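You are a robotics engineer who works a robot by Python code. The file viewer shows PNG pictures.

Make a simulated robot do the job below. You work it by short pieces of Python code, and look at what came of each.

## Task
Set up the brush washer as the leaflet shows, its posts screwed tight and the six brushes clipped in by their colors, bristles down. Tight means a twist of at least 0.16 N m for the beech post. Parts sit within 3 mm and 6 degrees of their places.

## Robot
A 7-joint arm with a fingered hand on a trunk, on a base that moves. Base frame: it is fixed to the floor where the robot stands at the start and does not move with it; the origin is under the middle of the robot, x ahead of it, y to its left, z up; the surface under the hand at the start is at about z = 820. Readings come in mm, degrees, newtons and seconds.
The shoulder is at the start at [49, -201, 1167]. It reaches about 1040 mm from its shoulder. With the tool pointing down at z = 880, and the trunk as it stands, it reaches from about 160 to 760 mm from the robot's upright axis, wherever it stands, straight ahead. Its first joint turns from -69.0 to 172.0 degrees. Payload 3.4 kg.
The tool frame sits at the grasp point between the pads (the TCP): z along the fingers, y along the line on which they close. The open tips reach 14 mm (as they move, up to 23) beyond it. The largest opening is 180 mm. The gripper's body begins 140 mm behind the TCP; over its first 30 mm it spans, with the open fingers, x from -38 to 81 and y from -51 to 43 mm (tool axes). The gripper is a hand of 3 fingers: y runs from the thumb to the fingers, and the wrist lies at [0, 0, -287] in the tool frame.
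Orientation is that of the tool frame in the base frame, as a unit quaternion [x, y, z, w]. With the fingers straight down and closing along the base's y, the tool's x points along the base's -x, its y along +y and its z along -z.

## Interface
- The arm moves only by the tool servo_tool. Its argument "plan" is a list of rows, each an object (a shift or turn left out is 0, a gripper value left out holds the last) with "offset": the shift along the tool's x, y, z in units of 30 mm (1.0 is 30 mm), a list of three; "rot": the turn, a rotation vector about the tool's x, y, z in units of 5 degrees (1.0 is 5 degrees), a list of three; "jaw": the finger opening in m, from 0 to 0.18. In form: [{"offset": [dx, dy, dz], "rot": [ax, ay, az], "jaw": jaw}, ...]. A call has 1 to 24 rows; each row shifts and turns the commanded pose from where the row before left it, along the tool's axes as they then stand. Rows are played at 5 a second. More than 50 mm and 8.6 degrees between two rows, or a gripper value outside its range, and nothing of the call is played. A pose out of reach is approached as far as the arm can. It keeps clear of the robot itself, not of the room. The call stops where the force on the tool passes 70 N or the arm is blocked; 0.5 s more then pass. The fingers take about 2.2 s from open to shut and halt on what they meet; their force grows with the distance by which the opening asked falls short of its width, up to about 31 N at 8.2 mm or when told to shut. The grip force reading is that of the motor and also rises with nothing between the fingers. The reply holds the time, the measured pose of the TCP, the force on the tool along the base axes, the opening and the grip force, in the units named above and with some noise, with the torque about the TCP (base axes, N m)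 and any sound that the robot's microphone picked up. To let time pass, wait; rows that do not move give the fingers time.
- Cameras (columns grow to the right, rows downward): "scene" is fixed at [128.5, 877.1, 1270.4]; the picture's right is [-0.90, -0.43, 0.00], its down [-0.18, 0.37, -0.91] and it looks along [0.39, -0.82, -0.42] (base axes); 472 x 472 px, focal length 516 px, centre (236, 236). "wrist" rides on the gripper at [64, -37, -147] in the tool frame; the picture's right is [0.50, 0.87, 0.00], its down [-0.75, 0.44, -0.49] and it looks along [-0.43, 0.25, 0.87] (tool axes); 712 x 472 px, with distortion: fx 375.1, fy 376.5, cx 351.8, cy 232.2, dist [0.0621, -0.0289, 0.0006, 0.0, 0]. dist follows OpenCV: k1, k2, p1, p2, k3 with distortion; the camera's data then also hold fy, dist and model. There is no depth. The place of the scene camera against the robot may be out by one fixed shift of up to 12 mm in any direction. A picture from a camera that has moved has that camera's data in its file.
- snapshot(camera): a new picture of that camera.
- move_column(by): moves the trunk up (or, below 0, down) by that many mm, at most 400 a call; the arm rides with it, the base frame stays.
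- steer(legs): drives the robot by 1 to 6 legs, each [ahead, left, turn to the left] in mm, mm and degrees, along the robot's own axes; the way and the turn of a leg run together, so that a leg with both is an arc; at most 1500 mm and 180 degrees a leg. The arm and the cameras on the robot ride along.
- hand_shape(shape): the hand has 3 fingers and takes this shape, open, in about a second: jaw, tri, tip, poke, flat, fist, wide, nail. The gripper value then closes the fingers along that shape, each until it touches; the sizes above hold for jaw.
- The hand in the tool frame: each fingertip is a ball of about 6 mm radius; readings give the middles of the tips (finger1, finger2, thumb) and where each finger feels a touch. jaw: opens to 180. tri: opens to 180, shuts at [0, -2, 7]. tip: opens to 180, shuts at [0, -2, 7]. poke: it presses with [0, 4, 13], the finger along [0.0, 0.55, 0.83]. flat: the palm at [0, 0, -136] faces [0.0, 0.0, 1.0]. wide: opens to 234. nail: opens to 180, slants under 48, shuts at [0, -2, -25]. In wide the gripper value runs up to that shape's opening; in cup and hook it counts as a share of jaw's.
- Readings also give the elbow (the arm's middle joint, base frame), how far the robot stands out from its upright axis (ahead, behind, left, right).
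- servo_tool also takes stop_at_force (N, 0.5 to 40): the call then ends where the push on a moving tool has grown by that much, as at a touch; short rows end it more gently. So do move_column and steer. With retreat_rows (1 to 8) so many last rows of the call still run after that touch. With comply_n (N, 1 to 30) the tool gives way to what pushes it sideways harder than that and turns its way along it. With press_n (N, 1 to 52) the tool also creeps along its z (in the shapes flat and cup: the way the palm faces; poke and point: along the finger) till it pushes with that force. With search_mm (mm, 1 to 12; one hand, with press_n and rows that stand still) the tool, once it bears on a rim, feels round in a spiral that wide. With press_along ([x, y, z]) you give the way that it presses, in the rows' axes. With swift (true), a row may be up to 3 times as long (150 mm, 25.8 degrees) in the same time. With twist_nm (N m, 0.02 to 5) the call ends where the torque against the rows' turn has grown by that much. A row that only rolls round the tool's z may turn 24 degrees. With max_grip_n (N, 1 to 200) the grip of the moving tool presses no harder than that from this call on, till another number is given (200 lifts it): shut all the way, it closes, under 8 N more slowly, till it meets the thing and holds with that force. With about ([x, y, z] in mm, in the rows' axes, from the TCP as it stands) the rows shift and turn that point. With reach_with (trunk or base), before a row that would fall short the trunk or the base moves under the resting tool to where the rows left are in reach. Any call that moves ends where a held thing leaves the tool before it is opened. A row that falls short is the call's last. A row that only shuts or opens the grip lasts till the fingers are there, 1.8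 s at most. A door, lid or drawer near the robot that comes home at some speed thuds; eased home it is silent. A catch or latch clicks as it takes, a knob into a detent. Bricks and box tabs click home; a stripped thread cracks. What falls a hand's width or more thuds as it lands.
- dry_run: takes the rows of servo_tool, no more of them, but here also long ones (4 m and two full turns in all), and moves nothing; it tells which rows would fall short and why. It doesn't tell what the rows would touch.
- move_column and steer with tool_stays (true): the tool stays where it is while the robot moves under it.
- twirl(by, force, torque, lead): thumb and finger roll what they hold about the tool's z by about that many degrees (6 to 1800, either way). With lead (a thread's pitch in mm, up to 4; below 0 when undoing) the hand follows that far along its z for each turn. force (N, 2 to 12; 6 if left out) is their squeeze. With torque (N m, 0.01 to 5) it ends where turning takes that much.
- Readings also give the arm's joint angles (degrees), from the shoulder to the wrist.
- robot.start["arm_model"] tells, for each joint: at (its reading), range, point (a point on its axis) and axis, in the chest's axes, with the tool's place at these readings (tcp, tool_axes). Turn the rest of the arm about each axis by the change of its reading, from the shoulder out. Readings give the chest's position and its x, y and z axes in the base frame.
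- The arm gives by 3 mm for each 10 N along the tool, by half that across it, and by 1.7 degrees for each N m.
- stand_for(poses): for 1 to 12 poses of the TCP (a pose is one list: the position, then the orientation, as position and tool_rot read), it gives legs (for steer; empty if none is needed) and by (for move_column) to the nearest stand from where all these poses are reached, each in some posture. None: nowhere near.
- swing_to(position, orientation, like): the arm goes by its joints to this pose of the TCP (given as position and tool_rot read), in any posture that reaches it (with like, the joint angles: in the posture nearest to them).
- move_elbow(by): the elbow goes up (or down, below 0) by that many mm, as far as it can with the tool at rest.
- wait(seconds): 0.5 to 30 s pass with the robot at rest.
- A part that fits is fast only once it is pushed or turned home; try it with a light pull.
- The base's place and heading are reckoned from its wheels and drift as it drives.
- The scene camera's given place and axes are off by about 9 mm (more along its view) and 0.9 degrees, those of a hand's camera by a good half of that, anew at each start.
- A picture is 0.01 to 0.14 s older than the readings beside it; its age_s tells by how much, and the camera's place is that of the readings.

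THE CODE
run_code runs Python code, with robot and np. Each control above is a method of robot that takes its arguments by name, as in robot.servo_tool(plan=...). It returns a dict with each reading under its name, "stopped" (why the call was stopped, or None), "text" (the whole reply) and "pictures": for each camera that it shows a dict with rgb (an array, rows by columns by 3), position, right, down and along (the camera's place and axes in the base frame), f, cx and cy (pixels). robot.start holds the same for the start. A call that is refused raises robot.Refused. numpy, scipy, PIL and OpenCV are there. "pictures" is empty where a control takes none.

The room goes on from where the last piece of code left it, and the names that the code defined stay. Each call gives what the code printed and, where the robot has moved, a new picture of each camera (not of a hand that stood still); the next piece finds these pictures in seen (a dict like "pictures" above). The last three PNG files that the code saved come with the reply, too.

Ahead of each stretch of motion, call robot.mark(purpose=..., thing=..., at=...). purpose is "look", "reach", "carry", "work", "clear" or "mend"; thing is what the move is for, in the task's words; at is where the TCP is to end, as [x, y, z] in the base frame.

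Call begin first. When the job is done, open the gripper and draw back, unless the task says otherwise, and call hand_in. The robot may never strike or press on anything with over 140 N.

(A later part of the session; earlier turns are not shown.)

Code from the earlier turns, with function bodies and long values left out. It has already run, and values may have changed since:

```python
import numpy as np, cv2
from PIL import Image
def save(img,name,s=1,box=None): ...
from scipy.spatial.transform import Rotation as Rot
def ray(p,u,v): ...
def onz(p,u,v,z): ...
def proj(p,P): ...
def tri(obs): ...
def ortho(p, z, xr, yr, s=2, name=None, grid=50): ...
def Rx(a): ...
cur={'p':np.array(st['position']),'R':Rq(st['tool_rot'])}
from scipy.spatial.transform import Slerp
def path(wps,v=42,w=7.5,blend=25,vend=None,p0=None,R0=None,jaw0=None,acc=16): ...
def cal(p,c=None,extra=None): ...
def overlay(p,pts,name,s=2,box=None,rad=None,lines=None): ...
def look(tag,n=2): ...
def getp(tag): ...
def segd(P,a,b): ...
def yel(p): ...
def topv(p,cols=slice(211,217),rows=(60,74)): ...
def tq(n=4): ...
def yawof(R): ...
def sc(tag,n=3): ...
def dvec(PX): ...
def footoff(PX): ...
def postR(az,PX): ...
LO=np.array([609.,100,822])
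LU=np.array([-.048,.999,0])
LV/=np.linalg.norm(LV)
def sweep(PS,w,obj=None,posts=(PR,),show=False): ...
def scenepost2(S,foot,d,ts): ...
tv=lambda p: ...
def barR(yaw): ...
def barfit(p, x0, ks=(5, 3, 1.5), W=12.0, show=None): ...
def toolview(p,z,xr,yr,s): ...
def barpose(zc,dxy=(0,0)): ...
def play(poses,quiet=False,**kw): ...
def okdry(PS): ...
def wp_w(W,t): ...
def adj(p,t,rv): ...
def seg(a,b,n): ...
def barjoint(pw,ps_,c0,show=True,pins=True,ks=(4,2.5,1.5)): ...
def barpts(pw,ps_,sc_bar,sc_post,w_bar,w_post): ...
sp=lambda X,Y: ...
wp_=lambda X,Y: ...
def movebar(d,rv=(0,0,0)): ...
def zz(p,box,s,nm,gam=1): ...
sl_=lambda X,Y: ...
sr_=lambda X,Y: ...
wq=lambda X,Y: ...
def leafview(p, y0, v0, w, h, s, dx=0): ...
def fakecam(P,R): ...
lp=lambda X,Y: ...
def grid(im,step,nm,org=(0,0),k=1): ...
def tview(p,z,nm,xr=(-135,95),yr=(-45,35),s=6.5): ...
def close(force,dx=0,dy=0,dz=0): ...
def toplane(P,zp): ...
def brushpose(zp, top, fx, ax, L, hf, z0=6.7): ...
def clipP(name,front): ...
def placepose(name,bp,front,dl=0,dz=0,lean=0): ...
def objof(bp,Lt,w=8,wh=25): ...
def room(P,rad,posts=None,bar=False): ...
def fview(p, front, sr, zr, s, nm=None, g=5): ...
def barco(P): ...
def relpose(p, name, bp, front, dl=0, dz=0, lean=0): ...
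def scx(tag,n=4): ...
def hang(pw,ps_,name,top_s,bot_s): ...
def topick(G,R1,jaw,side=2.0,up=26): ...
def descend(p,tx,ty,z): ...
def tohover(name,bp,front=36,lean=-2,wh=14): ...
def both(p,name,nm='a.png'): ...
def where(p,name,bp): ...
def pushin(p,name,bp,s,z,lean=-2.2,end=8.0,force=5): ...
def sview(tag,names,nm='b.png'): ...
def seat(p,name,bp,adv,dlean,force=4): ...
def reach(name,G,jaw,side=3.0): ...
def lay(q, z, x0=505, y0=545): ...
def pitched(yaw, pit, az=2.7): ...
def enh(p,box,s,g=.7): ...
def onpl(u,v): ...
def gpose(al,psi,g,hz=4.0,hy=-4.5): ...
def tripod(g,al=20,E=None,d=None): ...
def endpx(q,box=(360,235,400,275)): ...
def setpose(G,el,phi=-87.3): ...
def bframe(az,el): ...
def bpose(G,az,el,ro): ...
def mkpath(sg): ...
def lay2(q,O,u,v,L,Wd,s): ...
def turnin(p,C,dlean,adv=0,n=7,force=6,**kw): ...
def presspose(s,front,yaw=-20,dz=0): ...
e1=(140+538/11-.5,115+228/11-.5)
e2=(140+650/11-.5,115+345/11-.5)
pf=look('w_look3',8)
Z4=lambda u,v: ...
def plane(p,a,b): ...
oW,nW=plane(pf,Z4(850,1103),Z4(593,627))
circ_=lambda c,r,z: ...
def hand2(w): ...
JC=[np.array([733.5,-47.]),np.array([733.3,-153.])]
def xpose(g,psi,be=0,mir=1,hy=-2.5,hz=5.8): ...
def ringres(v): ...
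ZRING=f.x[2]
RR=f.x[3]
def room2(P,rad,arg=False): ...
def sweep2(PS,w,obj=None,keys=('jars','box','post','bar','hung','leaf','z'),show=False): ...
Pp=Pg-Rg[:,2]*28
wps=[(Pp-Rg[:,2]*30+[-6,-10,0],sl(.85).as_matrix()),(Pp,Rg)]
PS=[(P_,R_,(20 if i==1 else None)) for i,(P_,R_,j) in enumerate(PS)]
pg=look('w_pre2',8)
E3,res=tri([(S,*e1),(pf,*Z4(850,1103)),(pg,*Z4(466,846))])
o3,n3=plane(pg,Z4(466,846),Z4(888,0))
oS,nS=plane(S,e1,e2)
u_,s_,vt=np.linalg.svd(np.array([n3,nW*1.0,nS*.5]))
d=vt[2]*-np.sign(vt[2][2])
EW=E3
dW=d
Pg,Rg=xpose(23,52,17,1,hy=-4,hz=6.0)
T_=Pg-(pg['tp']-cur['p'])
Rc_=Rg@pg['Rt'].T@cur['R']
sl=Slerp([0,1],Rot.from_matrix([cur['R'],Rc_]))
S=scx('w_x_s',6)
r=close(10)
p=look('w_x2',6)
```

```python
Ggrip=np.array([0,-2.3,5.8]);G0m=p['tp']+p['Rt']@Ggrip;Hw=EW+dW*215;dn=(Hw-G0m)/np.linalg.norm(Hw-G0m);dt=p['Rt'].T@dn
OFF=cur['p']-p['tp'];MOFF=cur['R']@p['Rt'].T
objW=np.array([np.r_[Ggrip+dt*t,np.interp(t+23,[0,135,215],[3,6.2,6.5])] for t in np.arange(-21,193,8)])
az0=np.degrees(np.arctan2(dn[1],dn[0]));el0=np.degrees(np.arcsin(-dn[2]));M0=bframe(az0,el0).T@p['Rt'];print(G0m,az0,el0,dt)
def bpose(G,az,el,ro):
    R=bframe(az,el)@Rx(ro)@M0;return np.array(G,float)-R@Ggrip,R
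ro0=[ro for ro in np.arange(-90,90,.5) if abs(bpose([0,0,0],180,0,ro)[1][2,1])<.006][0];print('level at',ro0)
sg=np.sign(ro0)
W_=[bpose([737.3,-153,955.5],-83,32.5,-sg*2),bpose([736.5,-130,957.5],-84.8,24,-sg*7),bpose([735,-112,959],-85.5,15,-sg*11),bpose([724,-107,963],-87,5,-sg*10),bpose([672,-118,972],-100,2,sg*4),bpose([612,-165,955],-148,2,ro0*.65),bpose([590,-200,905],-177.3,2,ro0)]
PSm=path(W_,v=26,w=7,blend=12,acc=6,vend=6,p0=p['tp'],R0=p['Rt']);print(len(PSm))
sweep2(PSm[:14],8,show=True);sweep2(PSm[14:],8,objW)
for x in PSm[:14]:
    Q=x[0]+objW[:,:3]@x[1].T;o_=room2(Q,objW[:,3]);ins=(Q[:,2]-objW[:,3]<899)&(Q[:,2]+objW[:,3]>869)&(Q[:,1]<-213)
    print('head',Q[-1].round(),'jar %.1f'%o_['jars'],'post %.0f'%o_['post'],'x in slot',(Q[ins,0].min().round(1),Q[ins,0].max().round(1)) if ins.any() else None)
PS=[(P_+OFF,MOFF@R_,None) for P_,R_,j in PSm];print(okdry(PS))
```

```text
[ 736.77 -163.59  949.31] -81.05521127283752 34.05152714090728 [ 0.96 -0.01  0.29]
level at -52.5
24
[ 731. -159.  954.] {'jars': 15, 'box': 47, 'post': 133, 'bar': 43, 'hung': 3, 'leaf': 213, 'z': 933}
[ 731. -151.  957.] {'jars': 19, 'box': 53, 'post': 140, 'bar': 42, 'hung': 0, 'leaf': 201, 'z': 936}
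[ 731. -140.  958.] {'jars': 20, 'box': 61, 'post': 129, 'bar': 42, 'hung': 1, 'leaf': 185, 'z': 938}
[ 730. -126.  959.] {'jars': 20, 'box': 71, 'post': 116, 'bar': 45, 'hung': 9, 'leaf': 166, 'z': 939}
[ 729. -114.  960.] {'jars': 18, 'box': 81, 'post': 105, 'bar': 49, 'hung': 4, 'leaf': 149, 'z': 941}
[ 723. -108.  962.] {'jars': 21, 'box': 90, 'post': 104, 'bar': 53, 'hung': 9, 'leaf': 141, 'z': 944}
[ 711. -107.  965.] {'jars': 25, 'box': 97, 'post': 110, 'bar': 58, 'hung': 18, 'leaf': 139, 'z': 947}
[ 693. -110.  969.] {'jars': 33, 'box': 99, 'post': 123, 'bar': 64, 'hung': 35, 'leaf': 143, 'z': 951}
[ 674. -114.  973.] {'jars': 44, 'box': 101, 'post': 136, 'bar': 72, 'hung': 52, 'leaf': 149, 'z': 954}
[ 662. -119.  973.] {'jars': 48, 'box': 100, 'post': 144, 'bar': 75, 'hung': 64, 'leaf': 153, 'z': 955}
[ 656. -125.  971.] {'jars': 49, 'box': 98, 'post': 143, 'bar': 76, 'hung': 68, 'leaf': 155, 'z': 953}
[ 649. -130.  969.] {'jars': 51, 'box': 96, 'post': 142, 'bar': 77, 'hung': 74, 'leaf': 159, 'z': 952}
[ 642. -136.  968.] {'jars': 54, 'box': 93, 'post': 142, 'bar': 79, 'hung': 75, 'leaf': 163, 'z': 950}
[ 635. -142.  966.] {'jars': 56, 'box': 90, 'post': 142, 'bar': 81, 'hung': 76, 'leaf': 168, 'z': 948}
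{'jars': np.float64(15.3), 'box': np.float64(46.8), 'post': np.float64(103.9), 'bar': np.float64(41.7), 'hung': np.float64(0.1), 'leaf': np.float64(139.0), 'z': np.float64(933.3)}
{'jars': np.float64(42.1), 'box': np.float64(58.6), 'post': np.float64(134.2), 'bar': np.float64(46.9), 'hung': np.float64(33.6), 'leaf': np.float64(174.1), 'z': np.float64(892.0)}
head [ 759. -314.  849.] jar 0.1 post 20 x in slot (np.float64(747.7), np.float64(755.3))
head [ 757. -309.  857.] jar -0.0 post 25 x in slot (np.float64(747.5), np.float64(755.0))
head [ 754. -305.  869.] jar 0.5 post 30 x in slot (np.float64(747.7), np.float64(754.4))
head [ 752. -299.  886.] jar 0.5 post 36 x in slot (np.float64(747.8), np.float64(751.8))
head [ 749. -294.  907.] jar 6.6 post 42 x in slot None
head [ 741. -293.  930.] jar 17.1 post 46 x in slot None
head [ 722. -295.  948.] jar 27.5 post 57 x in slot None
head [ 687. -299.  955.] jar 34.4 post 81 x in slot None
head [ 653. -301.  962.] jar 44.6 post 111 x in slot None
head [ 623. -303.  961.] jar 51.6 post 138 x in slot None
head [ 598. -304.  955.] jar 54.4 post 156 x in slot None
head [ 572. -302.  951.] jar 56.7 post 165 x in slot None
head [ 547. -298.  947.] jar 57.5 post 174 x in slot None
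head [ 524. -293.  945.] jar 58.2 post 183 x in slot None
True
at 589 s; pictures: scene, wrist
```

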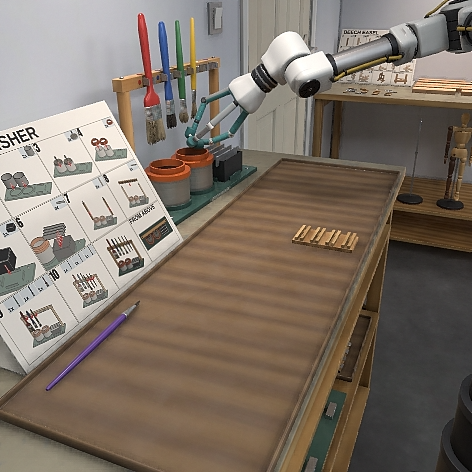

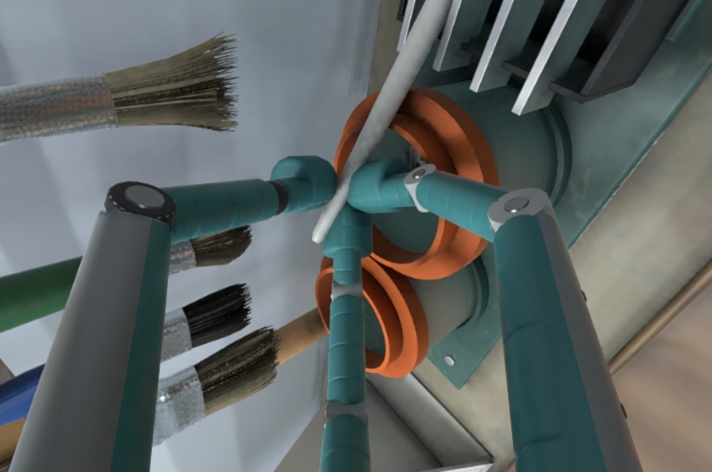

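```python
W_=[bpose([736.8,-161,950.8],-81.4,33.7,6),bpose([737,-152,955.5],-82.9,32.3,14),bpose([736.5,-130,957.5],-84.8,24,19),bpose([735,-112,959],-85.5,15,21),bpose([724,-107,963],-87,5,19),bpose([672,-118,972],-100,2,2),bpose([612,-165,955],-148,2,ro0*.65),bpose([590,-200,905],-177.3,2,ro0)]
PSm=path(W_,v=26,w=7,blend=8,acc=6,vend=6,p0=p['tp'],R0=p['Rt']);print(len(PSm))
sweep2(PSm[:11],8,show=True);sweep2(PSm[11:],8,objW)
for x in PSm[:10]:
    Q=x[0]+objW[:,:3]@x[1].T;o_=room2(Q,objW[:,3]);ins=(Q[:,2]-objW[:,3]<899)&(Q[:,2]+objW[:,3]>869)&(Q[:,1]<-213)
    print('head',Q[-1].round(),'jar %.1f'%o_['jars'],'post %.0f'%o_['post'],'x in slot',(Q[ins,0].min().round(1),Q[ins,0].max().round(1)) if ins.any() else None)
PS=[(P_+OFF,MOFF@R_,None) for P_,R_,j in PSm];print(okdry(PS),okdry(PS[:9]))
```

```text
27
[ 731. -163.  952.] {'jars': 12, 'box': 43, 'post': 130, 'bar': 46, 'hung': 7, 'leaf': 217, 'z': 931}
[ 731. -162.  952.] {'jars': 12, 'box': 42, 'post': 139, 'bar': 48, 'hung': 7, 'leaf': 214, 'z': 931}
[ 731. -158.  954.] {'jars': 12, 'box': 43, 'post': 146, 'bar': 51, 'hung': 6, 'leaf': 206, 'z': 932}
[ 731. -150.  956.] {'jars': 12, 'box': 47, 'post': 137, 'bar': 56, 'hung': 6, 'leaf': 193, 'z': 934}
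[ 731. -136.  957.] {'jars': 12, 'box': 56, 'post': 122, 'bar': 60, 'hung': 7, 'leaf': 173, 'z': 933}
[ 730. -122.  958.] {'jars': 13, 'box': 67, 'post': 110, 'bar': 63, 'hung': 9, 'leaf': 155, 'z': 933}
[ 728. -111.  959.] {'jars': 15, 'box': 78, 'post': 101, 'bar': 66, 'hung': 8, 'leaf': 140, 'z': 936}
[ 721. -107.  962.] {'jars': 19, 'box': 87, 'post': 103, 'bar': 69, 'hung': 12, 'leaf': 136, 'z': 943}
[ 708. -107.  965.] {'jars': 24, 'box': 95, 'post': 111, 'bar': 73, 'hung': 22, 'leaf': 137, 'z': 947}
[ 692. -111.  968.] {'jars': 32, 'box': 98, 'post': 123, 'bar': 77, 'hung': 37, 'leaf': 141, 'z': 950}
[ 675. -114.  972.] {'jars': 42, 'box': 100, 'post': 135, 'bar': 81, 'hung': 52, 'leaf': 146, 'z': 953}
{'jars': np.float64(11.8), 'box': np.float64(42.2), 'post': np.float64(101.1), 'bar': np.float64(46.0), 'hung': np.float64(5.6), 'leaf': np.float64(136.2), 'z': np.float64(930.9)}
{'jars': np.float64(42.1), 'box': np.float64(58.6), 'post': np.float64(133.2), 'bar': np.float64(46.9), 'hung': np.float64(33.6), 'leaf': np.float64(150.6), 'z': np.float64(892.0)}
head [ 761. -316.  845.] jar -0.0 post 17 x in slot (np.float64(747.4), np.float64(756.6))
head [ 760. -315.  846.] jar -0.5 post 18 x in slot (np.float64(747.2), np.float64(756.3))
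head [ 759. -313.  850.] jar 0.7 post 21 x in slot (np.float64(747.6), np.float64(756.1))
head [ 757. -309.  857.] jar 0.1 post 25 x in slot (np.float64(747.3), np.float64(754.9))
head [ 754. -303.  873.] jar -1.0 post 31 x in slot (np.float64(747.2), np.float64(753.8))
head [ 751. -298.  892.] jar 2.5 post 38 x in slot (np.float64(748.5), np.float64(751.1))
head [ 748. -293.  913.] jar 8.7 post 44 x in slot None
head [ 738. -293.  937.] jar 20.5 post 48 x in slot None
head [ 716. -295.  949.] jar 28.7 post 60 x in slot None
head [ 686. -299.  955.] jar 34.7 post 83 x in slot None
True True
at 589 s; pictures: scene, wrist
```

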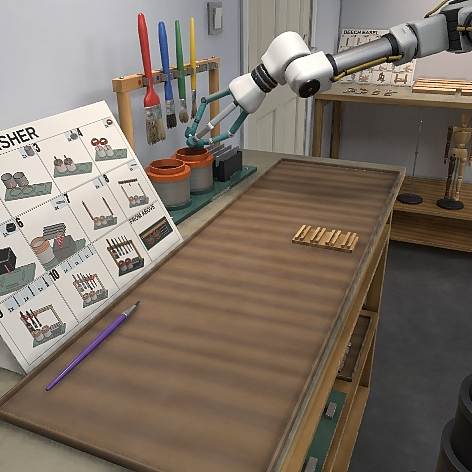

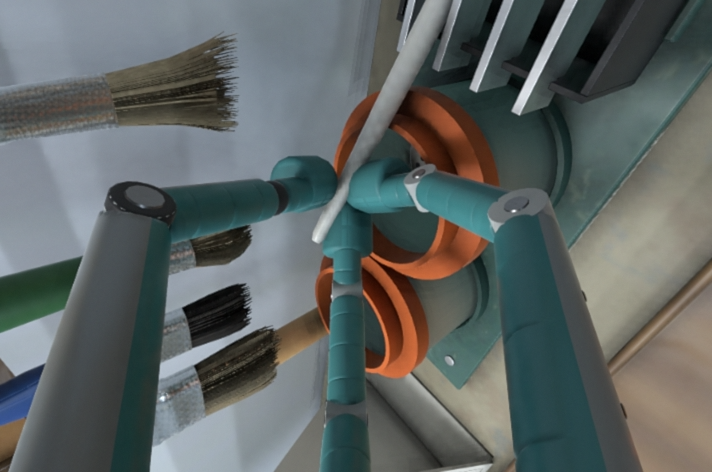

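```python
Wa=W_[:4]+[bpose([731,-108,962],-86,6,20)]
PSm=path(Wa,v=22,w=6,blend=8,acc=5,vend=4,p0=p['tp'],R0=p['Rt']);print(len(PSm));sweep2(PSm,8)
PS=[(P_+OFF,MOFF@R_,None) for P_,R_,j in PSm];assert okdry(PS)
robot.mark(purpose='mend',thing='white brush',at=list(map(float,PS[-1][0])))
r=play(PS,stop_at_force=4);print(r['fingertips'],r.get('touch'),r.get('heard'))
p=look('w_out',6);Gw=p['tp']+p['Rt']@Ggrip;dd=p['Rt']@dt
overlay(p,[],'a.png',s=3,box=(200,0,540,300),lines=[[Gw+dd*k for k in range(-23,193,12)]])
S=scx('w_out_s',8);overlay(S,[],'b.png',s=10,box=(150,100,270,190),lines=[[Gw-dd*23,Gw+dd*192]])
```

```text
11
{'jars': np.float64(11.8), 'box': np.float64(42.3), 'post': np.float64(100.3), 'bar': np.float64(45.9), 'hung': np.float64(5.5), 'leaf': np.float64(135.8), 'z': np.float64(930.9)}
t 592.7 stop None p [725.6, -106.9, 960.7] F [-0.3, 0.6, -0.2] T [0.01, -0.01, -0.01] open 8.4 gf 9.8 q [86.2, 64.5, -114.8, 120.3, -9.1, -69.3, -68.4]
   touch : [[5.1, 0.1, 7.0], [-3.1, -1.2, 4.9], [0.3, -8.0, 6.2]]
   joints allow a turn about the tool's z of : [360.0, -120.0]
  err [ 2.95  0.44 -3.14] [0.22 0.32 0.29] rows 11
[[6.1, 3.1, 6.1], [-4.6, 2.7, 5.7], [0.0, -12.0, 7.3]] [[5.1, 0.1, 7.0], [-3.1, -1.2, 4.9], [0.3, -8.0, 6.2]] None
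at 593 s; pictures: scene, wrist, a.png, b.png
```

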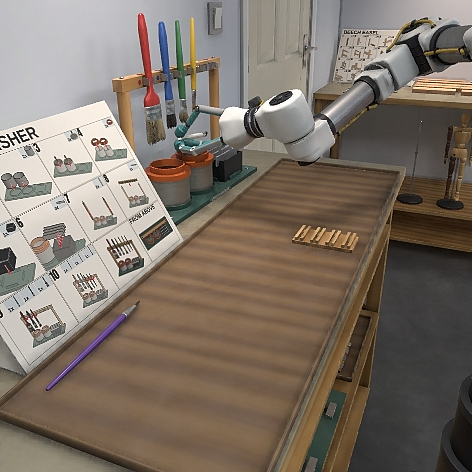

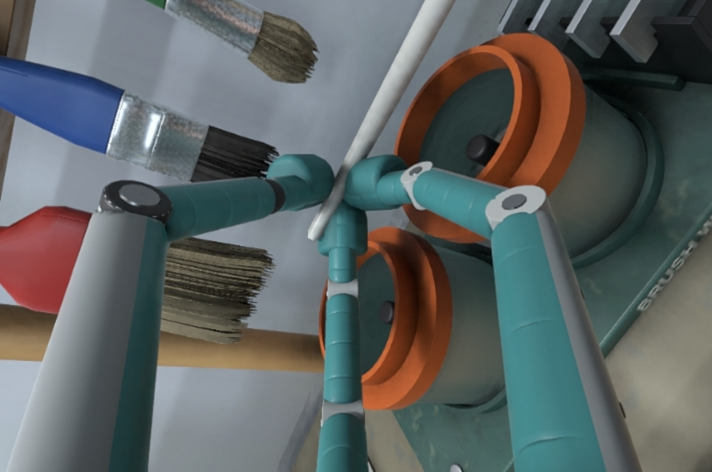

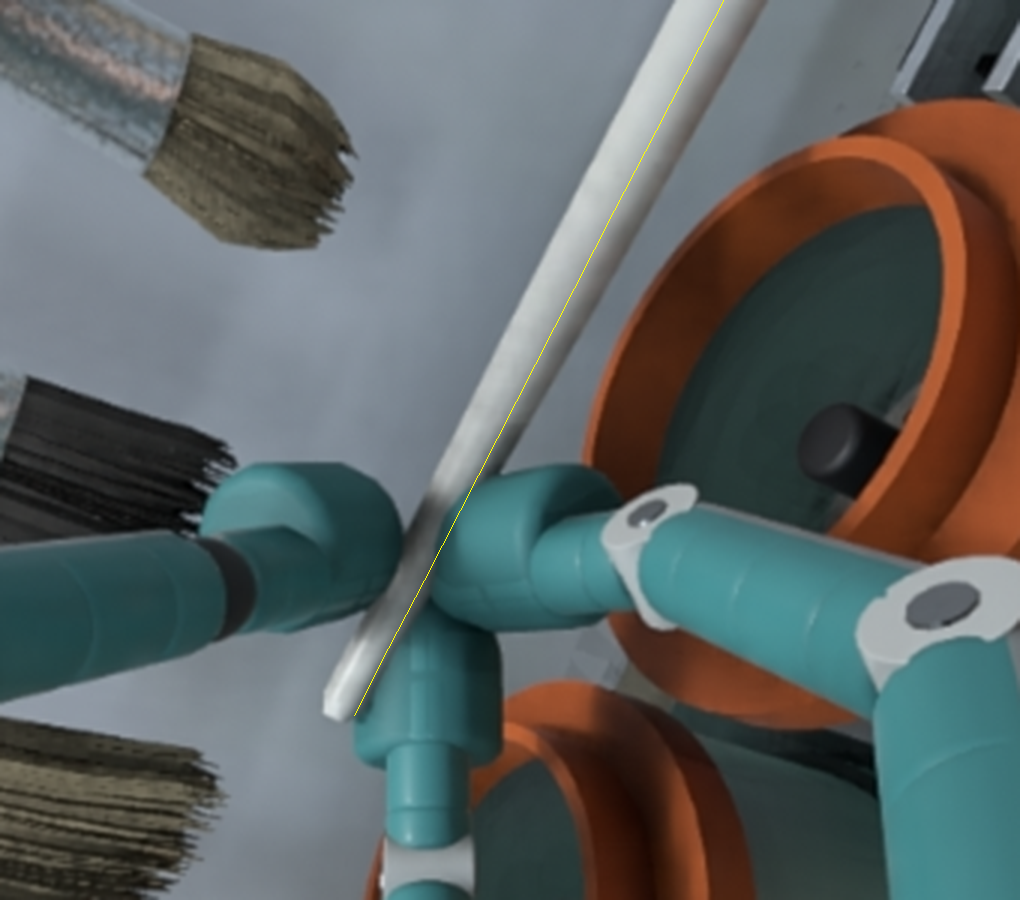

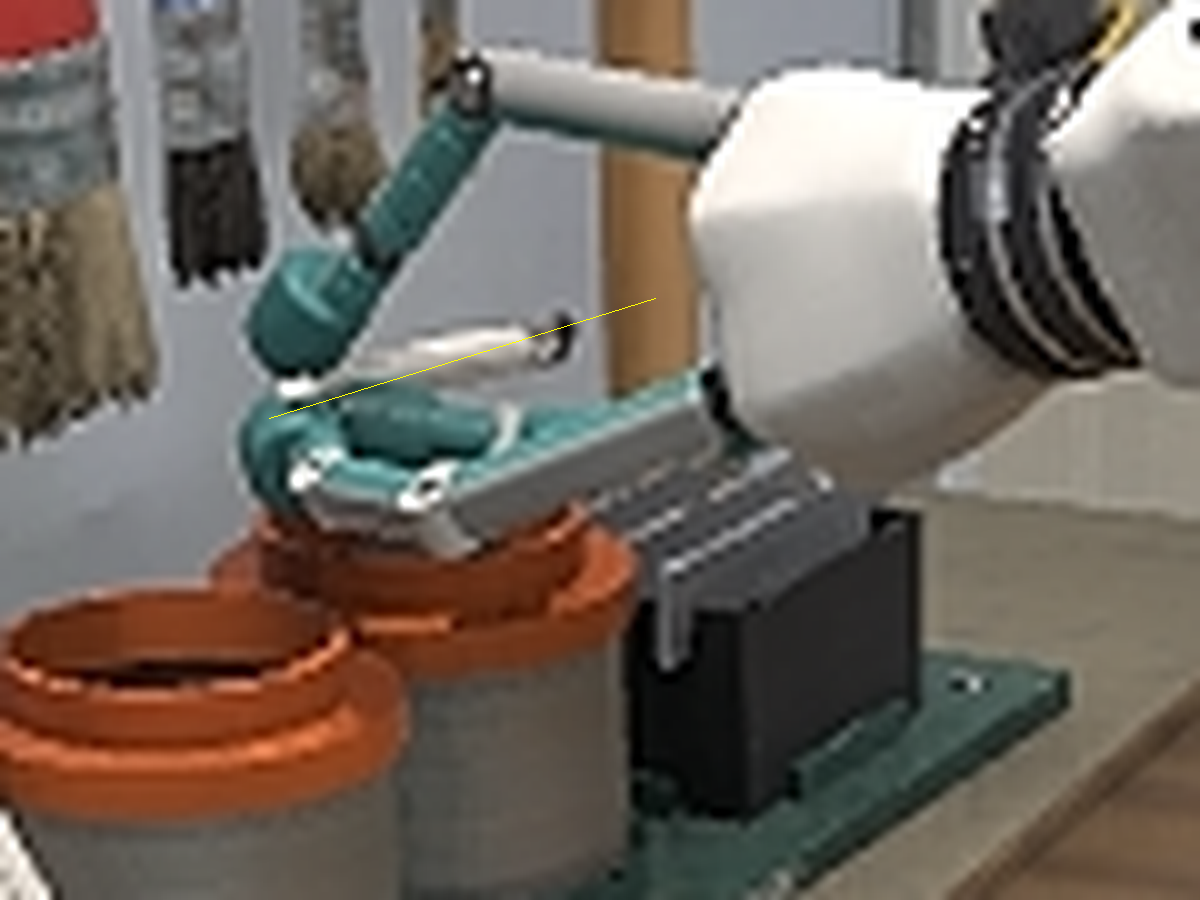

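```python
S=scx('w_out_s2',16);save(enh(S,(194,124,216,144),50,1.0),'b.png')
o_,d_=ray(S,150+562/10-.5,100+338/10-.5);ts=np.arange(1100,1500,1.);c=o_+ts[:,None]*d_;k=np.abs(np.linalg.norm(c-Gw,axis=1)-183)+1e3*(c[:,1]>Gw[1]);Hh_=c[k.argmin()];print(Hh_,Gw)
Ggrip=np.array([0,-4.0,6.0]);Gw=p['tp']+p['Rt']@Ggrip
dn=(Hh_-Gw)/np.linalg.norm(Hh_-Gw);dt=p['Rt'].T@dn;print(dt,np.degrees(np.arctan2(dt[2],dt[0])))
print('end px',proj(p,Gw-dn*23),(200+338/3-.5,703/3-.5),'tool y',p['Rt'][:,1])
```

```text
[ 766.75 -285.23  931.8 ] [ 731.4  -108.01  961.64]
[0.91 0.02 0.41] 24.44687142948145
end px [313.67 236.91] (312.1666666666667, 233.83333333333334) tool y [-0.31  0.09 -0.95]
at 593 s; pictures: b.png
```

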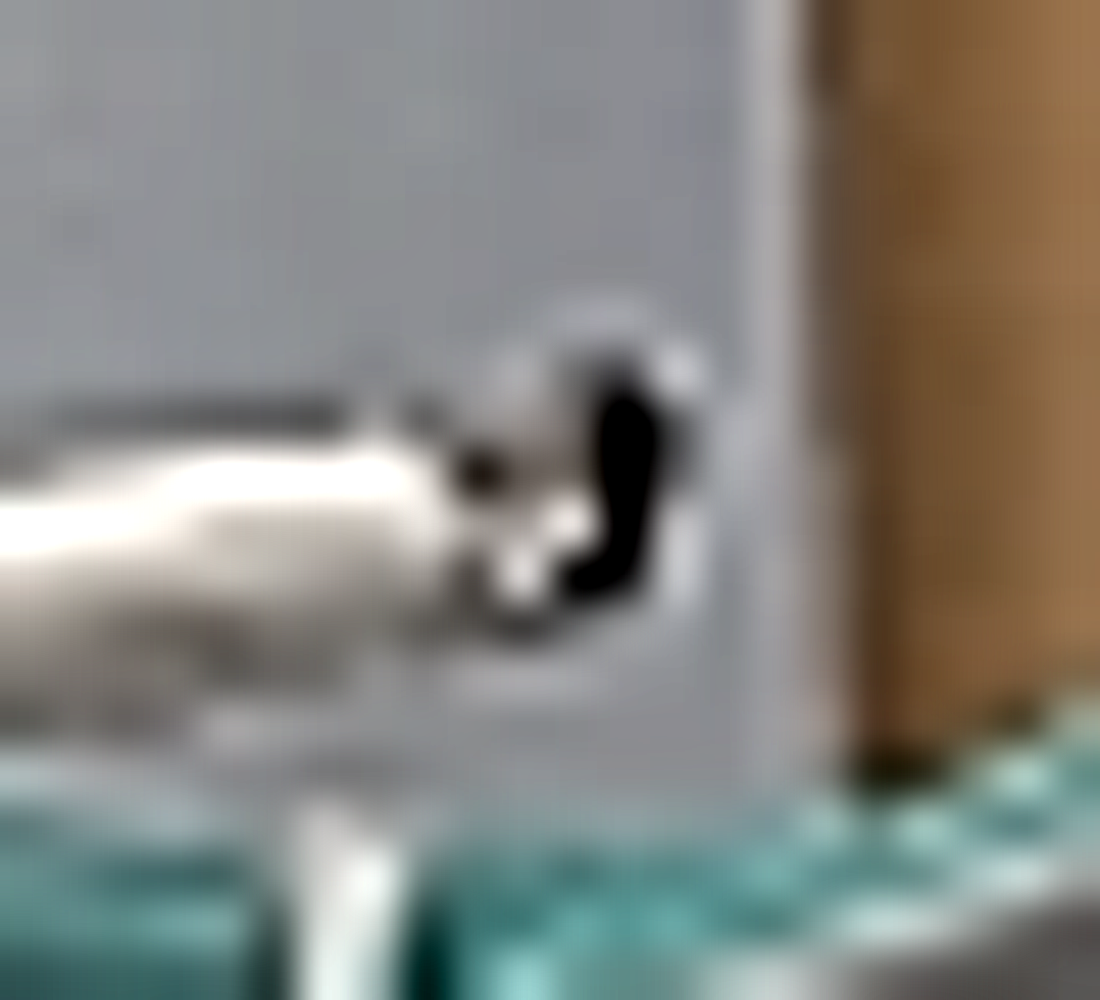

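```python
OFF=cur['p']-p['tp'];MOFF=cur['R']@p['Rt'].T
objW=np.array([np.r_[Ggrip+dt*t,np.interp(t+23,[0,135,215],[3,6.2,6.5])] for t in np.arange(-21,193,8)])
az0=np.degrees(np.arctan2(dn[1],dn[0]));el0=np.degrees(np.arcsin(-dn[2]));M0=bframe(az0,el0).T@p['Rt'];print(az0,el0)
ro0=[ro for ro in np.arange(-120,60,.5) if abs(bpose([0,0,0],180,0,ro)[1][2,1])<.006][0];print('level at',ro0)
beadx=lambda y:606-(y+20)*.042
WH=np.array([[0,0,-287,72],[0,0,-250,60]],float)
print(LO,LU,LV)
for y in (50,70,90):
  for el in (3,12,20,27):
    for ex in (0,15,30):
        P_,R_=bpose([beadx(y)+30,y,840],182.7,el,ro0-ex);H=np.vstack([hand2(20),WH]);o_=room2(P_+H[:,:3]@R_.T,H[:,3])
        print(y,el,ex,{k:round(o_[k]) for k in('jars','post','bar','hung','leaf','z')},np.linalg.norm(P_-287*R_[:,2]-[66,-7,1167]).round())
ortho(cal(getp('w_free')[0]),825,(560,720),(-60,160),s=5,name='a.png',grid=20);ortho(S,826,(560,720),(-60,160),s=5,name='b.png',grid=20);None
```

```text
-78.92873550595148 9.870327170400973
level at -73.5
[609. 100. 822.] [-0.05  1.    0.  ] [0.56 0.03 0.83]
50 3 0 {'jars': 17, 'post': -27, 'bar': -47, 'hung': 2, 'leaf': -1, 'z': 828} 679.0
50 3 15 {'jars': 3, 'post': -37, 'bar': -71, 'hung': -67, 'leaf': 31, 'z': 829} 680.0
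50 3 30 {'jars': -8, 'post': 15, 'bar': -64, 'hung': -63, 'leaf': 31, 'z': 825} 690.0
50 12 0 {'jars': 27, 'post': 11, 'bar': -15, 'hung': 15, 'leaf': 11, 'z': 830} 634.0
50 12 15 {'jars': 15, 'post': 3, 'bar': -27, 'hung': -26, 'leaf': 26, 'z': 830} 636.0
50 12 30 {'jars': 2, 'post': 35, 'bar': -38, 'hung': -34, 'leaf': 30, 'z': 826} 651.0
50 20 0 {'jars': 36, 'post': 49, 'bar': 23, 'hung': 43, 'leaf': 8, 'z': 831} 594.0
50 20 15 {'jars': 24, 'post': 41, 'bar': 13, 'hung': 13, 'leaf': 19, 'z': 830} 597.0
50 20 30 {'jars': 12, 'post': 61, 'bar': -2, 'hung': 2, 'leaf': 29, 'z': 826} 615.0
50 27 0 {'jars': 44, 'post': 83, 'bar': 57, 'hung': 72, 'leaf': 5, 'z': 832} 558.0
50 27 15 {'jars': 31, 'post': 75, 'bar': 47, 'hung': 48, 'leaf': 16, 'z': 830} 562.0
50 27 30 {'jars': 19, 'post': 87, 'bar': 30, 'hung': 34, 'leaf': 28, 'z': 827} 583.0
70 3 0 {'jars': 29, 'post': -11, 'bar': -27, 'hung': 22, 'leaf': -12, 'z': 828} 681.0
70 3 15 {'jars': 14, 'post': -45, 'bar': -69, 'hung': -48, 'leaf': 14, 'z': 829} 680.0
70 3 30 {'jars': -3, 'post': -3, 'bar': -64, 'hung': -72, 'leaf': 15, 'z': 825} 688.0
70 12 0 {'jars': 38, 'post': 21, 'bar': -4, 'hung': 33, 'leaf': -8, 'z': 830} 636.0
70 12 15 {'jars': 25, 'post': -1, 'bar': -26, 'hung': -20, 'leaf': 10, 'z': 830} 636.0
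70 12 30 {'jars': 9, 'post': 21, 'bar': -36, 'hung': -34, 'leaf': 14, 'z': 826} 648.0
70 20 0 {'jars': 46, 'post': 56, 'bar': 30, 'hung': 56, 'leaf': -10, 'z': 831} 595.0
70 20 15 {'jars': 33, 'post': 38, 'bar': 14, 'hung': 17, 'leaf': 2, 'z': 830} 596.0
70 20 30 {'jars': 18, 'post': 49, 'bar': 0, 'hung': 2, 'leaf': 12, 'z': 826} 612.0
70 27 0 {'jars': 54, 'post': 89, 'bar': 62, 'hung': 83, 'leaf': -9, 'z': 832} 560.0
70 27 15 {'jars': 39, 'post': 73, 'bar': 48, 'hung': 51, 'leaf': -4, 'z': 830} 561.0
70 27 30 {'jars': 26, 'post': 77, 'bar': 32, 'hung': 34, 'leaf': 10, 'z': 827} 580.0
90 3 0 {'jars': 44, 'post': 6, 'bar': -7, 'hung': 42, 'leaf': -17, 'z': 828} 683.0
90 3 15 {'jars': 29, 'post': -44, 'bar': -68, 'hung': -28, 'leaf': 1, 'z': 829} 680.0
90 3 30 {'jars': 8, 'post': -20, 'bar': -64, 'hung': -72, 'leaf': 3, 'z': 825} 686.0
90 12 0 {'jars': 51, 'post': 34, 'bar': 10, 'hung': 51, 'leaf': -10, 'z': 830} 638.0
90 12 15 {'jars': 37, 'post': -1, 'bar': -25, 'hung': -8, 'leaf': -5, 'z': 830} 636.0
90 12 30 {'jars': 19, 'post': 8, 'bar': -35, 'hung': -33, 'leaf': 2, 'z': 826} 646.0
90 20 0 {'jars': 59, 'post': 66, 'bar': 40, 'hung': 71, 'leaf': -10, 'z': 831} 598.0
90 20 15 {'jars': 44, 'post': 39, 'bar': 15, 'hung': 24, 'leaf': -7, 'z': 830} 596.0
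90 20 30 {'jars': 28, 'post': 39, 'bar': 1, 'hung': 3, 'leaf': -2, 'z': 826} 610.0
90 27 0 {'jars': 66, 'post': 96, 'bar': 70, 'hung': 96, 'leaf': -9, 'z': 832} 562.0
90 27 15 {'jars': 50, 'post': 73, 'bar': 50, 'hung': 56, 'leaf': -10, 'z': 830} 561.0
90 27 30 {'jars': 35, 'post': 69, 'bar': 33, 'hung': 35, 'leaf': -8, 'z': 827} 578.0
at 593 s; pictures: a.png, b.png
```

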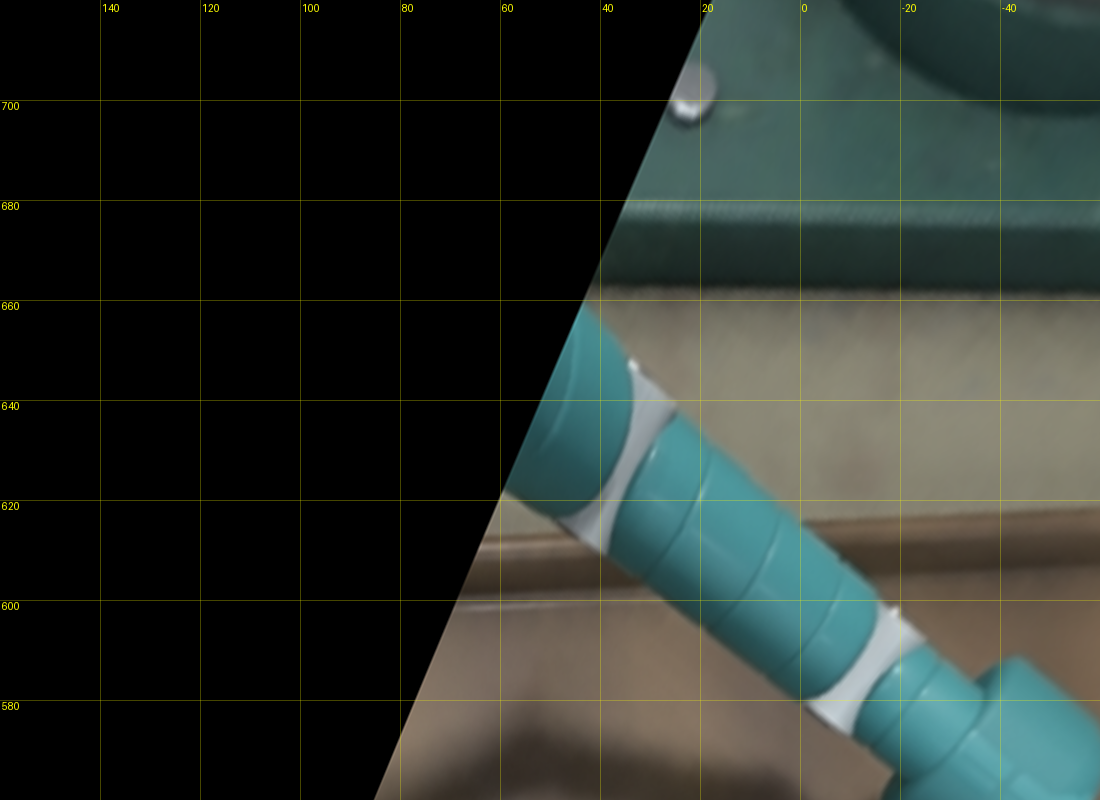

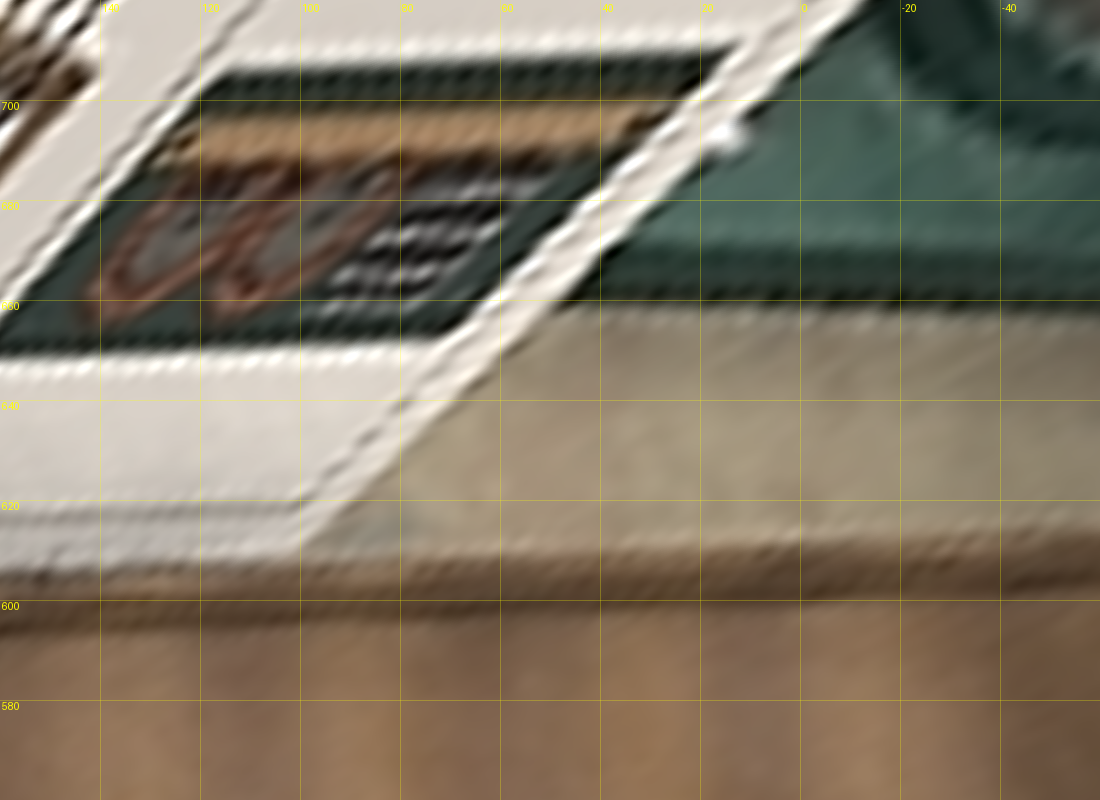

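```python
qs=[cal(getp(t)[0]) for t in ('w_over','w_low','w_free')]
for q in qs: print(q['position'].round())
save(np.vstack([ortho(q,831,(420,660),(-560,-400),s=2.5,grid=0).transpose(1,0,2) for q in qs+[S]][:]).copy(),'c.png')
ims=[]
for q in qs+[getp('y_rel_s')[0]]:
    q=q if q.get('cam')=='wrist' else S
    ortho(q,831,(400,660),(-560,-380),s=2,name='t.png',grid=20);ims.append(np.array(Image.open('t.png')))
save(np.hstack(ims),'a.png')
```

```text
[ 449.   70. 1013.]
[452.  84. 956.]
[452.  84. 978.]
at 593 s; pictures: c.png, t.png, a.png
```

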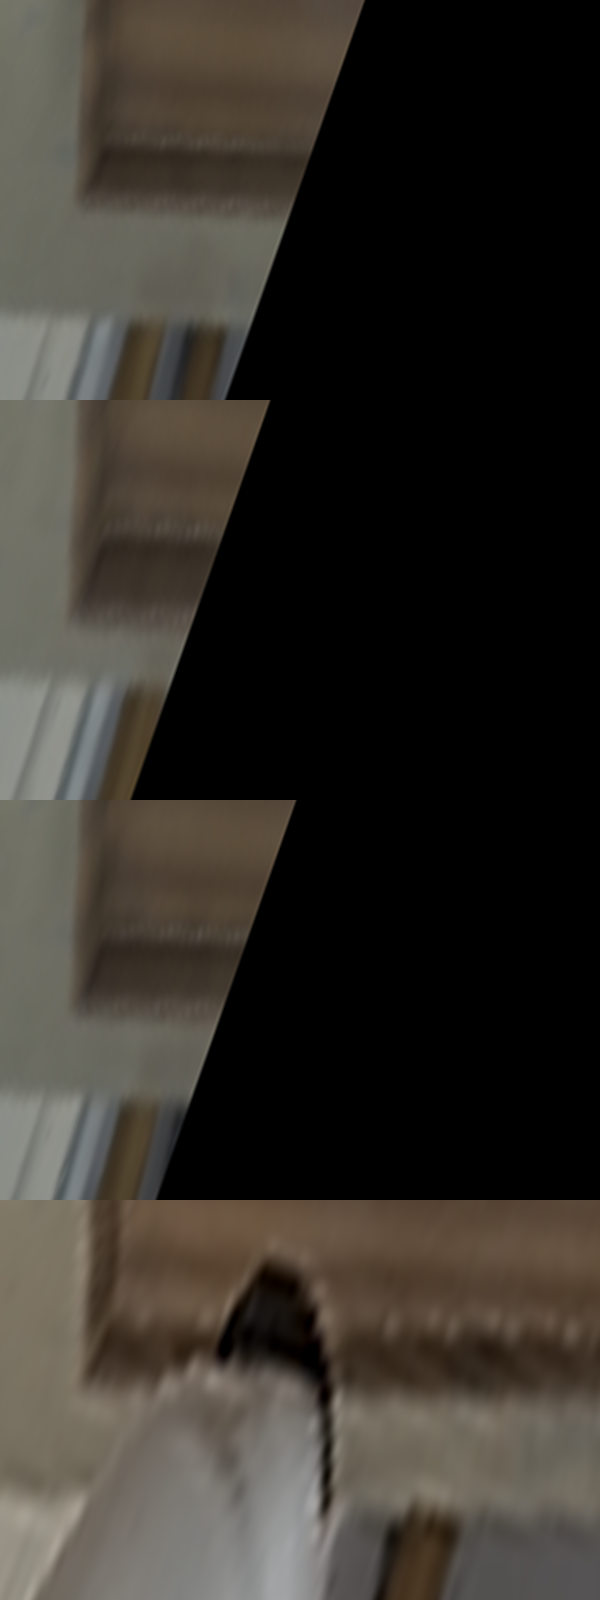

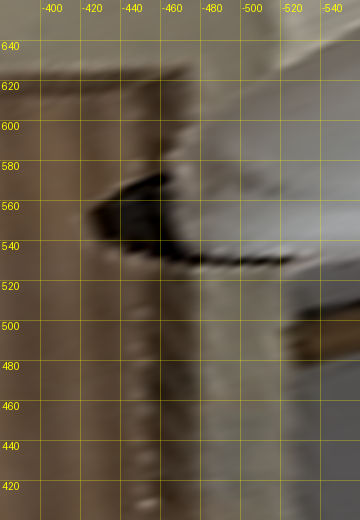

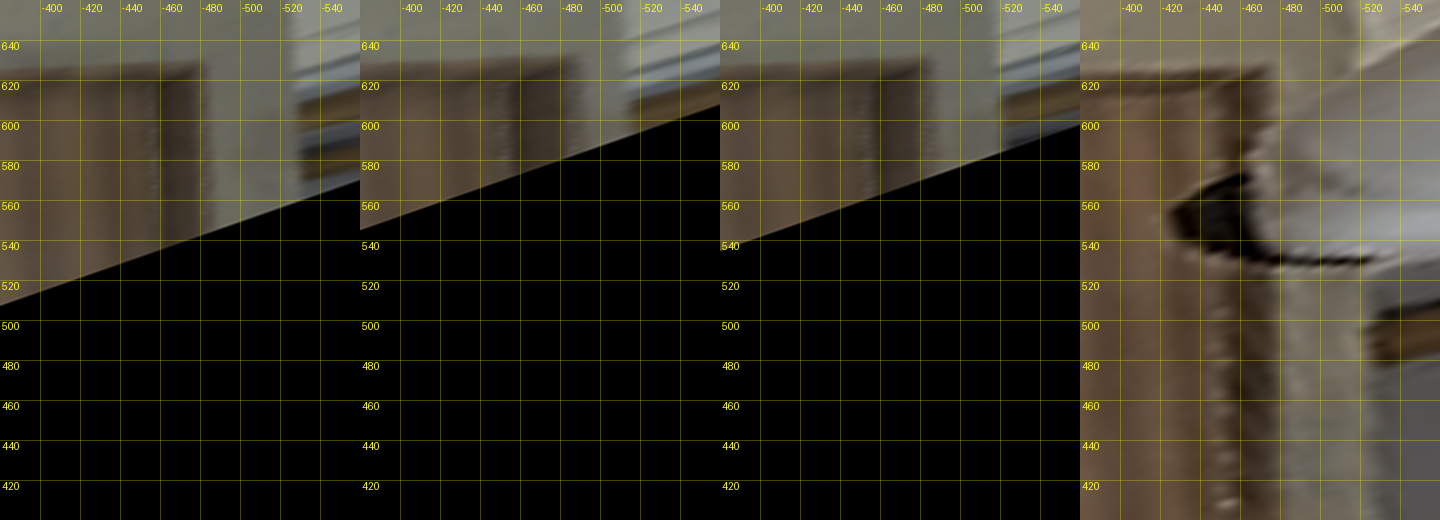

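```python
GS=np.array([520,-343,838.5]);ROS=ro0-30
W_=[bpose([715,-108,966],-82,8,0),bpose([665,-125,975],-87,4,-14),bpose([570,-240,955],-87.3,2,ROS*.66),bpose(GS+[4,15,62],-87.3,1,ROS*.97),bpose(GS+[0,0,28],-87.3,1,ROS)]
PSm=path(W_,v=36,w=7.5,blend=18,acc=7,vend=5,p0=p['tp'],R0=p['Rt']);print(len(PSm));sweep2(PSm,8,np.vstack([objW,WH]))
Pe,Re=bpose(GS,-87.3,1,ROS);sweep2([(Pe,Re)],8);sweep2([(Pe,Re)],20);print(Re.round(2),Pe-287*Re[:,2])
PS=[(P_+OFF,MOFF@R_,None) for P_,R_,j in PSm];assert okdry(PS+[(Pe+OFF,MOFF@Re,None)])
robot.mark(purpose='mend',thing='white brush',at=list(map(float,Pe)))
r=play(PS);print(r['fingertips'],r.get('touch'),r.get('heard'))
p=look('w_ov2',6);Gw=p['tp']+p['Rt']@Ggrip;dd=p['Rt']@dt;print(Gw)
overlay(p,[],'a.png',s=3,box=(200,0,540,300),lines=[[Gw+dd*k for k in range(-23,193,12)]])
S=scx('w_ov2_s',8);overlay(S,[],'b.png',s=10,box=(260,120,380,210),lines=[[Gw-dd*23,Gw+dd*192]])
```

```text
20
{'jars': np.float64(20.3), 'box': np.float64(29.1), 'post': np.float64(42.9), 'bar': np.float64(25.5), 'hung': np.float64(14.3), 'leaf': np.float64(135.6), 'z': np.float64(854.6)}
{'jars': np.float64(99.8), 'box': np.float64(60.0), 'post': np.float64(105.2), 'bar': np.float64(53.5), 'hung': np.float64(62.4), 'leaf': np.float64(299.5), 'z': np.float64(826.6)}
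{'jars': np.float64(99.8), 'box': np.float64(59.1), 'post': np.float64(105.2), 'bar': np.float64(53.5), 'hung': np.float64(62.4), 'leaf': np.float64(299.5), 'z': np.float64(823.8)}
[[ 0.27 -0.86 -0.43]
 [-0.9  -0.07 -0.42]
 [ 0.33  0.5  -0.8 ]] [ 642.91 -220.01 1074.37]
t 597.1 stop stopped in row 20: the held thing left the tool; the commanded pose is now the measured one p [518.6, -336.8, 887.4] F [0.0, 0.2, -0.2] T [0.0, -0.07, 0.01] open 0.0 gf 5.8 q [103.0, 59.4, -114.7, 91.9, 86.4, -108.6, -157.3]
   joints allow a turn about the tool's z of : [330.0, -10.0]
   stopped in row 20 : the held thing left the tool; the commanded pose is now the measured one
STOPPED stopped in row 20: the held thing left the tool; the commanded pose is now the measured one
[[5.5, 3.6, 8.4], [-4.1, 2.2, 7.4], [-0.5, -5.8, 8.0]] None None
[ 520.03 -339.13  880.19]
at 597 s; pictures: scene, wrist, a.png, b.png
```

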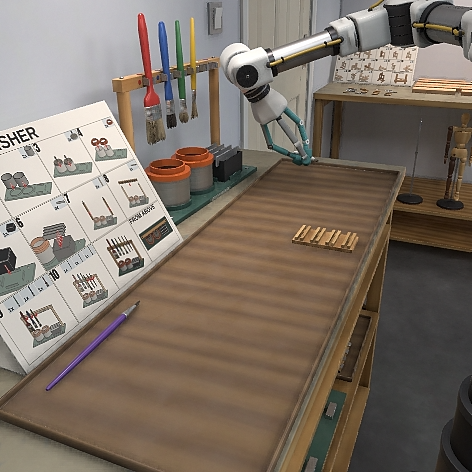

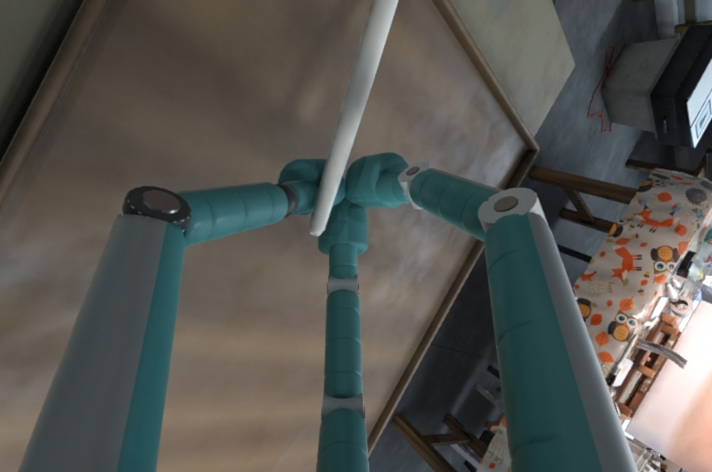

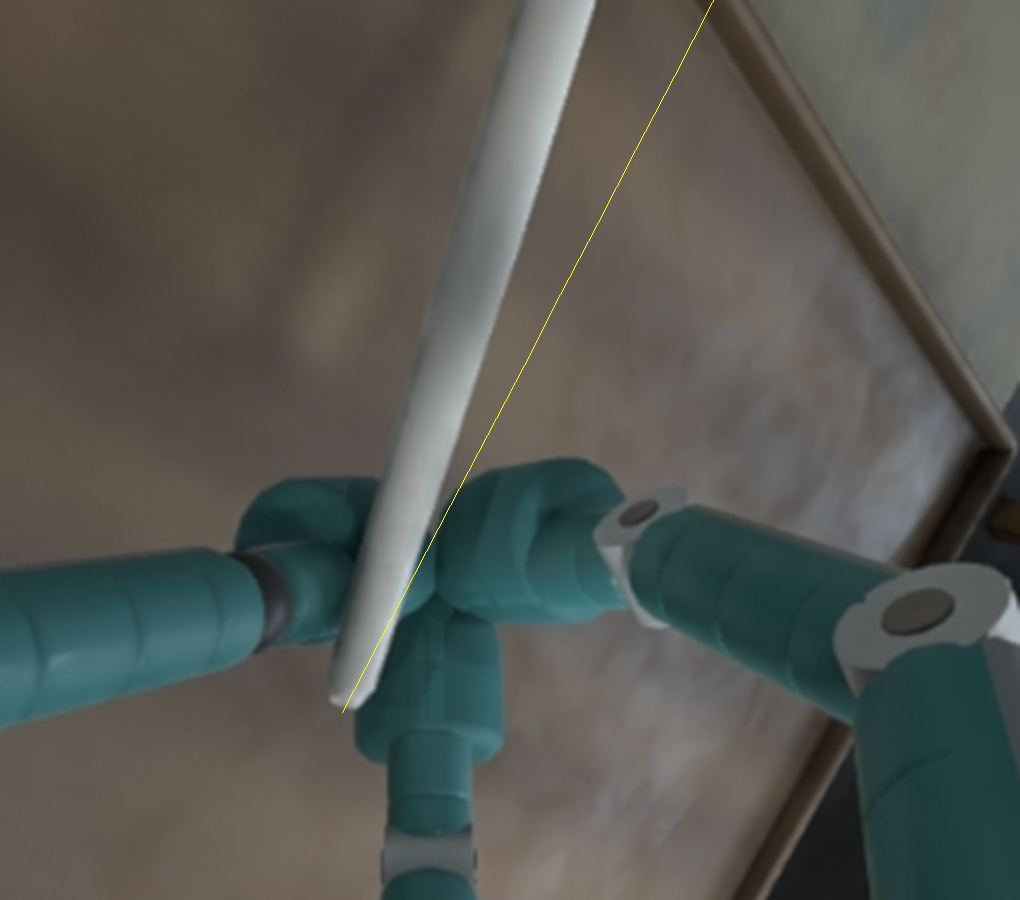

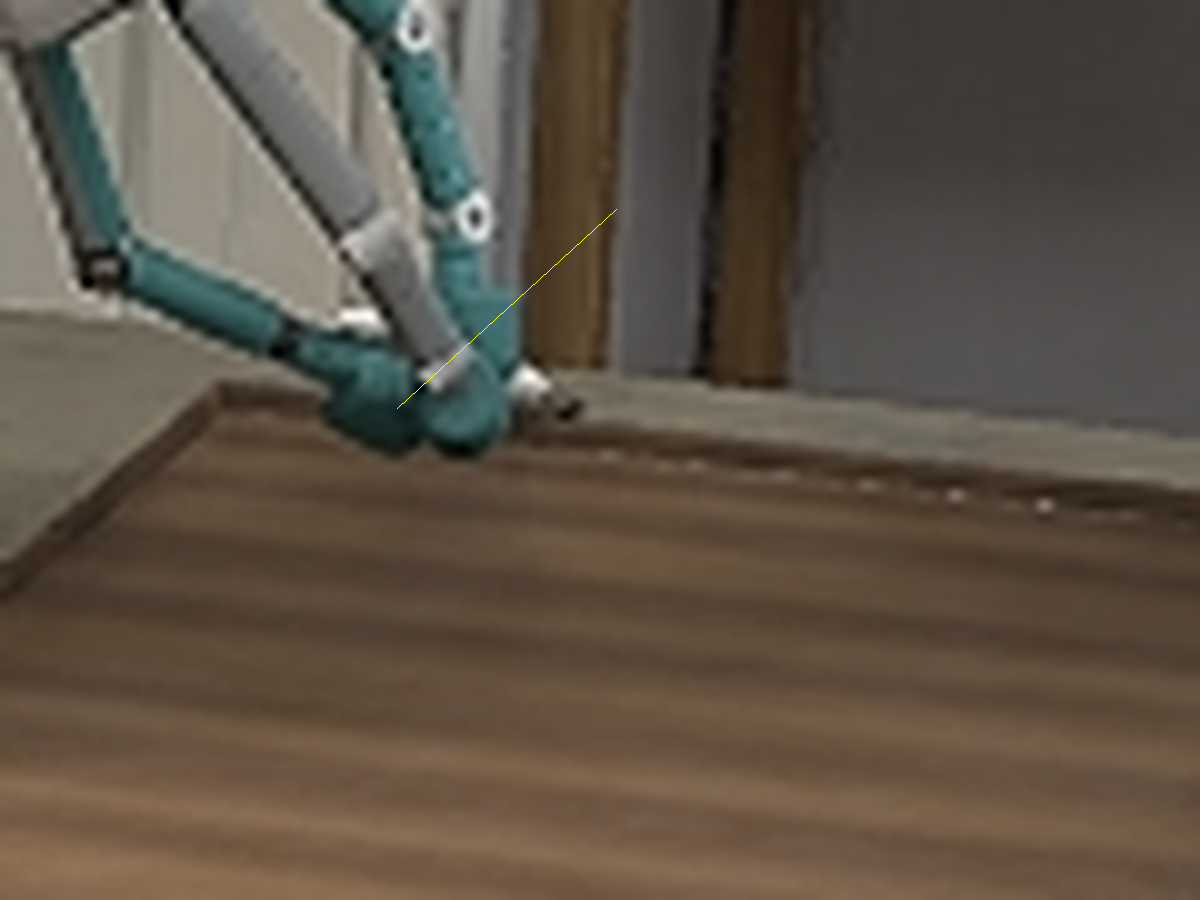

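```python
Ee,res=tri([(S,260+345/10-.5,120+320/10-.5),(p,200+350/3-.5,698/3-.5)]);print('end',Ee,res,'in tool',p['Rt'].T@(Ee-p['tp']))
oW,nW=plane(p,(200+352/3-.5,690/3-.5),(200+556/3-.5,-.5));o_,d_=ray(S,260+568/10-.5,120+408/10-.5)
t=((oW-o_)@nW)/(d_@nW);Hh_=o_+d_*t;print('head by planes',Hh_,np.linalg.norm(Hh_-Ee))
for z in (823,828,835): c=o_+d_*(z-o_[2])/d_[2];print(z,c.round(1),np.linalg.norm(c-Ee).round(1),((c-oW)@nW).round(1))
print('rim',[onz(p,200+u/3-.5,v/3-.5,829).round(1) for u,v in ((722,0),(850,215),(985,415))])
print([ (p['tp']+p['Rt']@np.array(t)).round(1) for t in r['fingertips']])
```

```text
end [ 535.14 -319.92  900.34] [0.14, 0.14] in tool [ -6.63  -8.62 -24.63]
head by planes [ 533.68 -509.71  823.93] 204.59821770334614
823 [ 534.6 -512.6  823. ] 207.6 -0.5
828 [ 529.8 -497.   828. ] 191.4 2.4
835 [ 523.2 -475.2  835. ] 168.9 6.5
rim [array([ 484.8, -477.6,  829. ]), array([ 416.7, -479.1,  829. ]), array([ 314.8, -485.4,  829. ])]
[array([ 513.9, -345.6,  883.8]), array([ 513. , -336.4,  880.7]), array([ 520.6, -339.4,  877.5])]
at 597 s; pictures: none, as the robot has not moved
```

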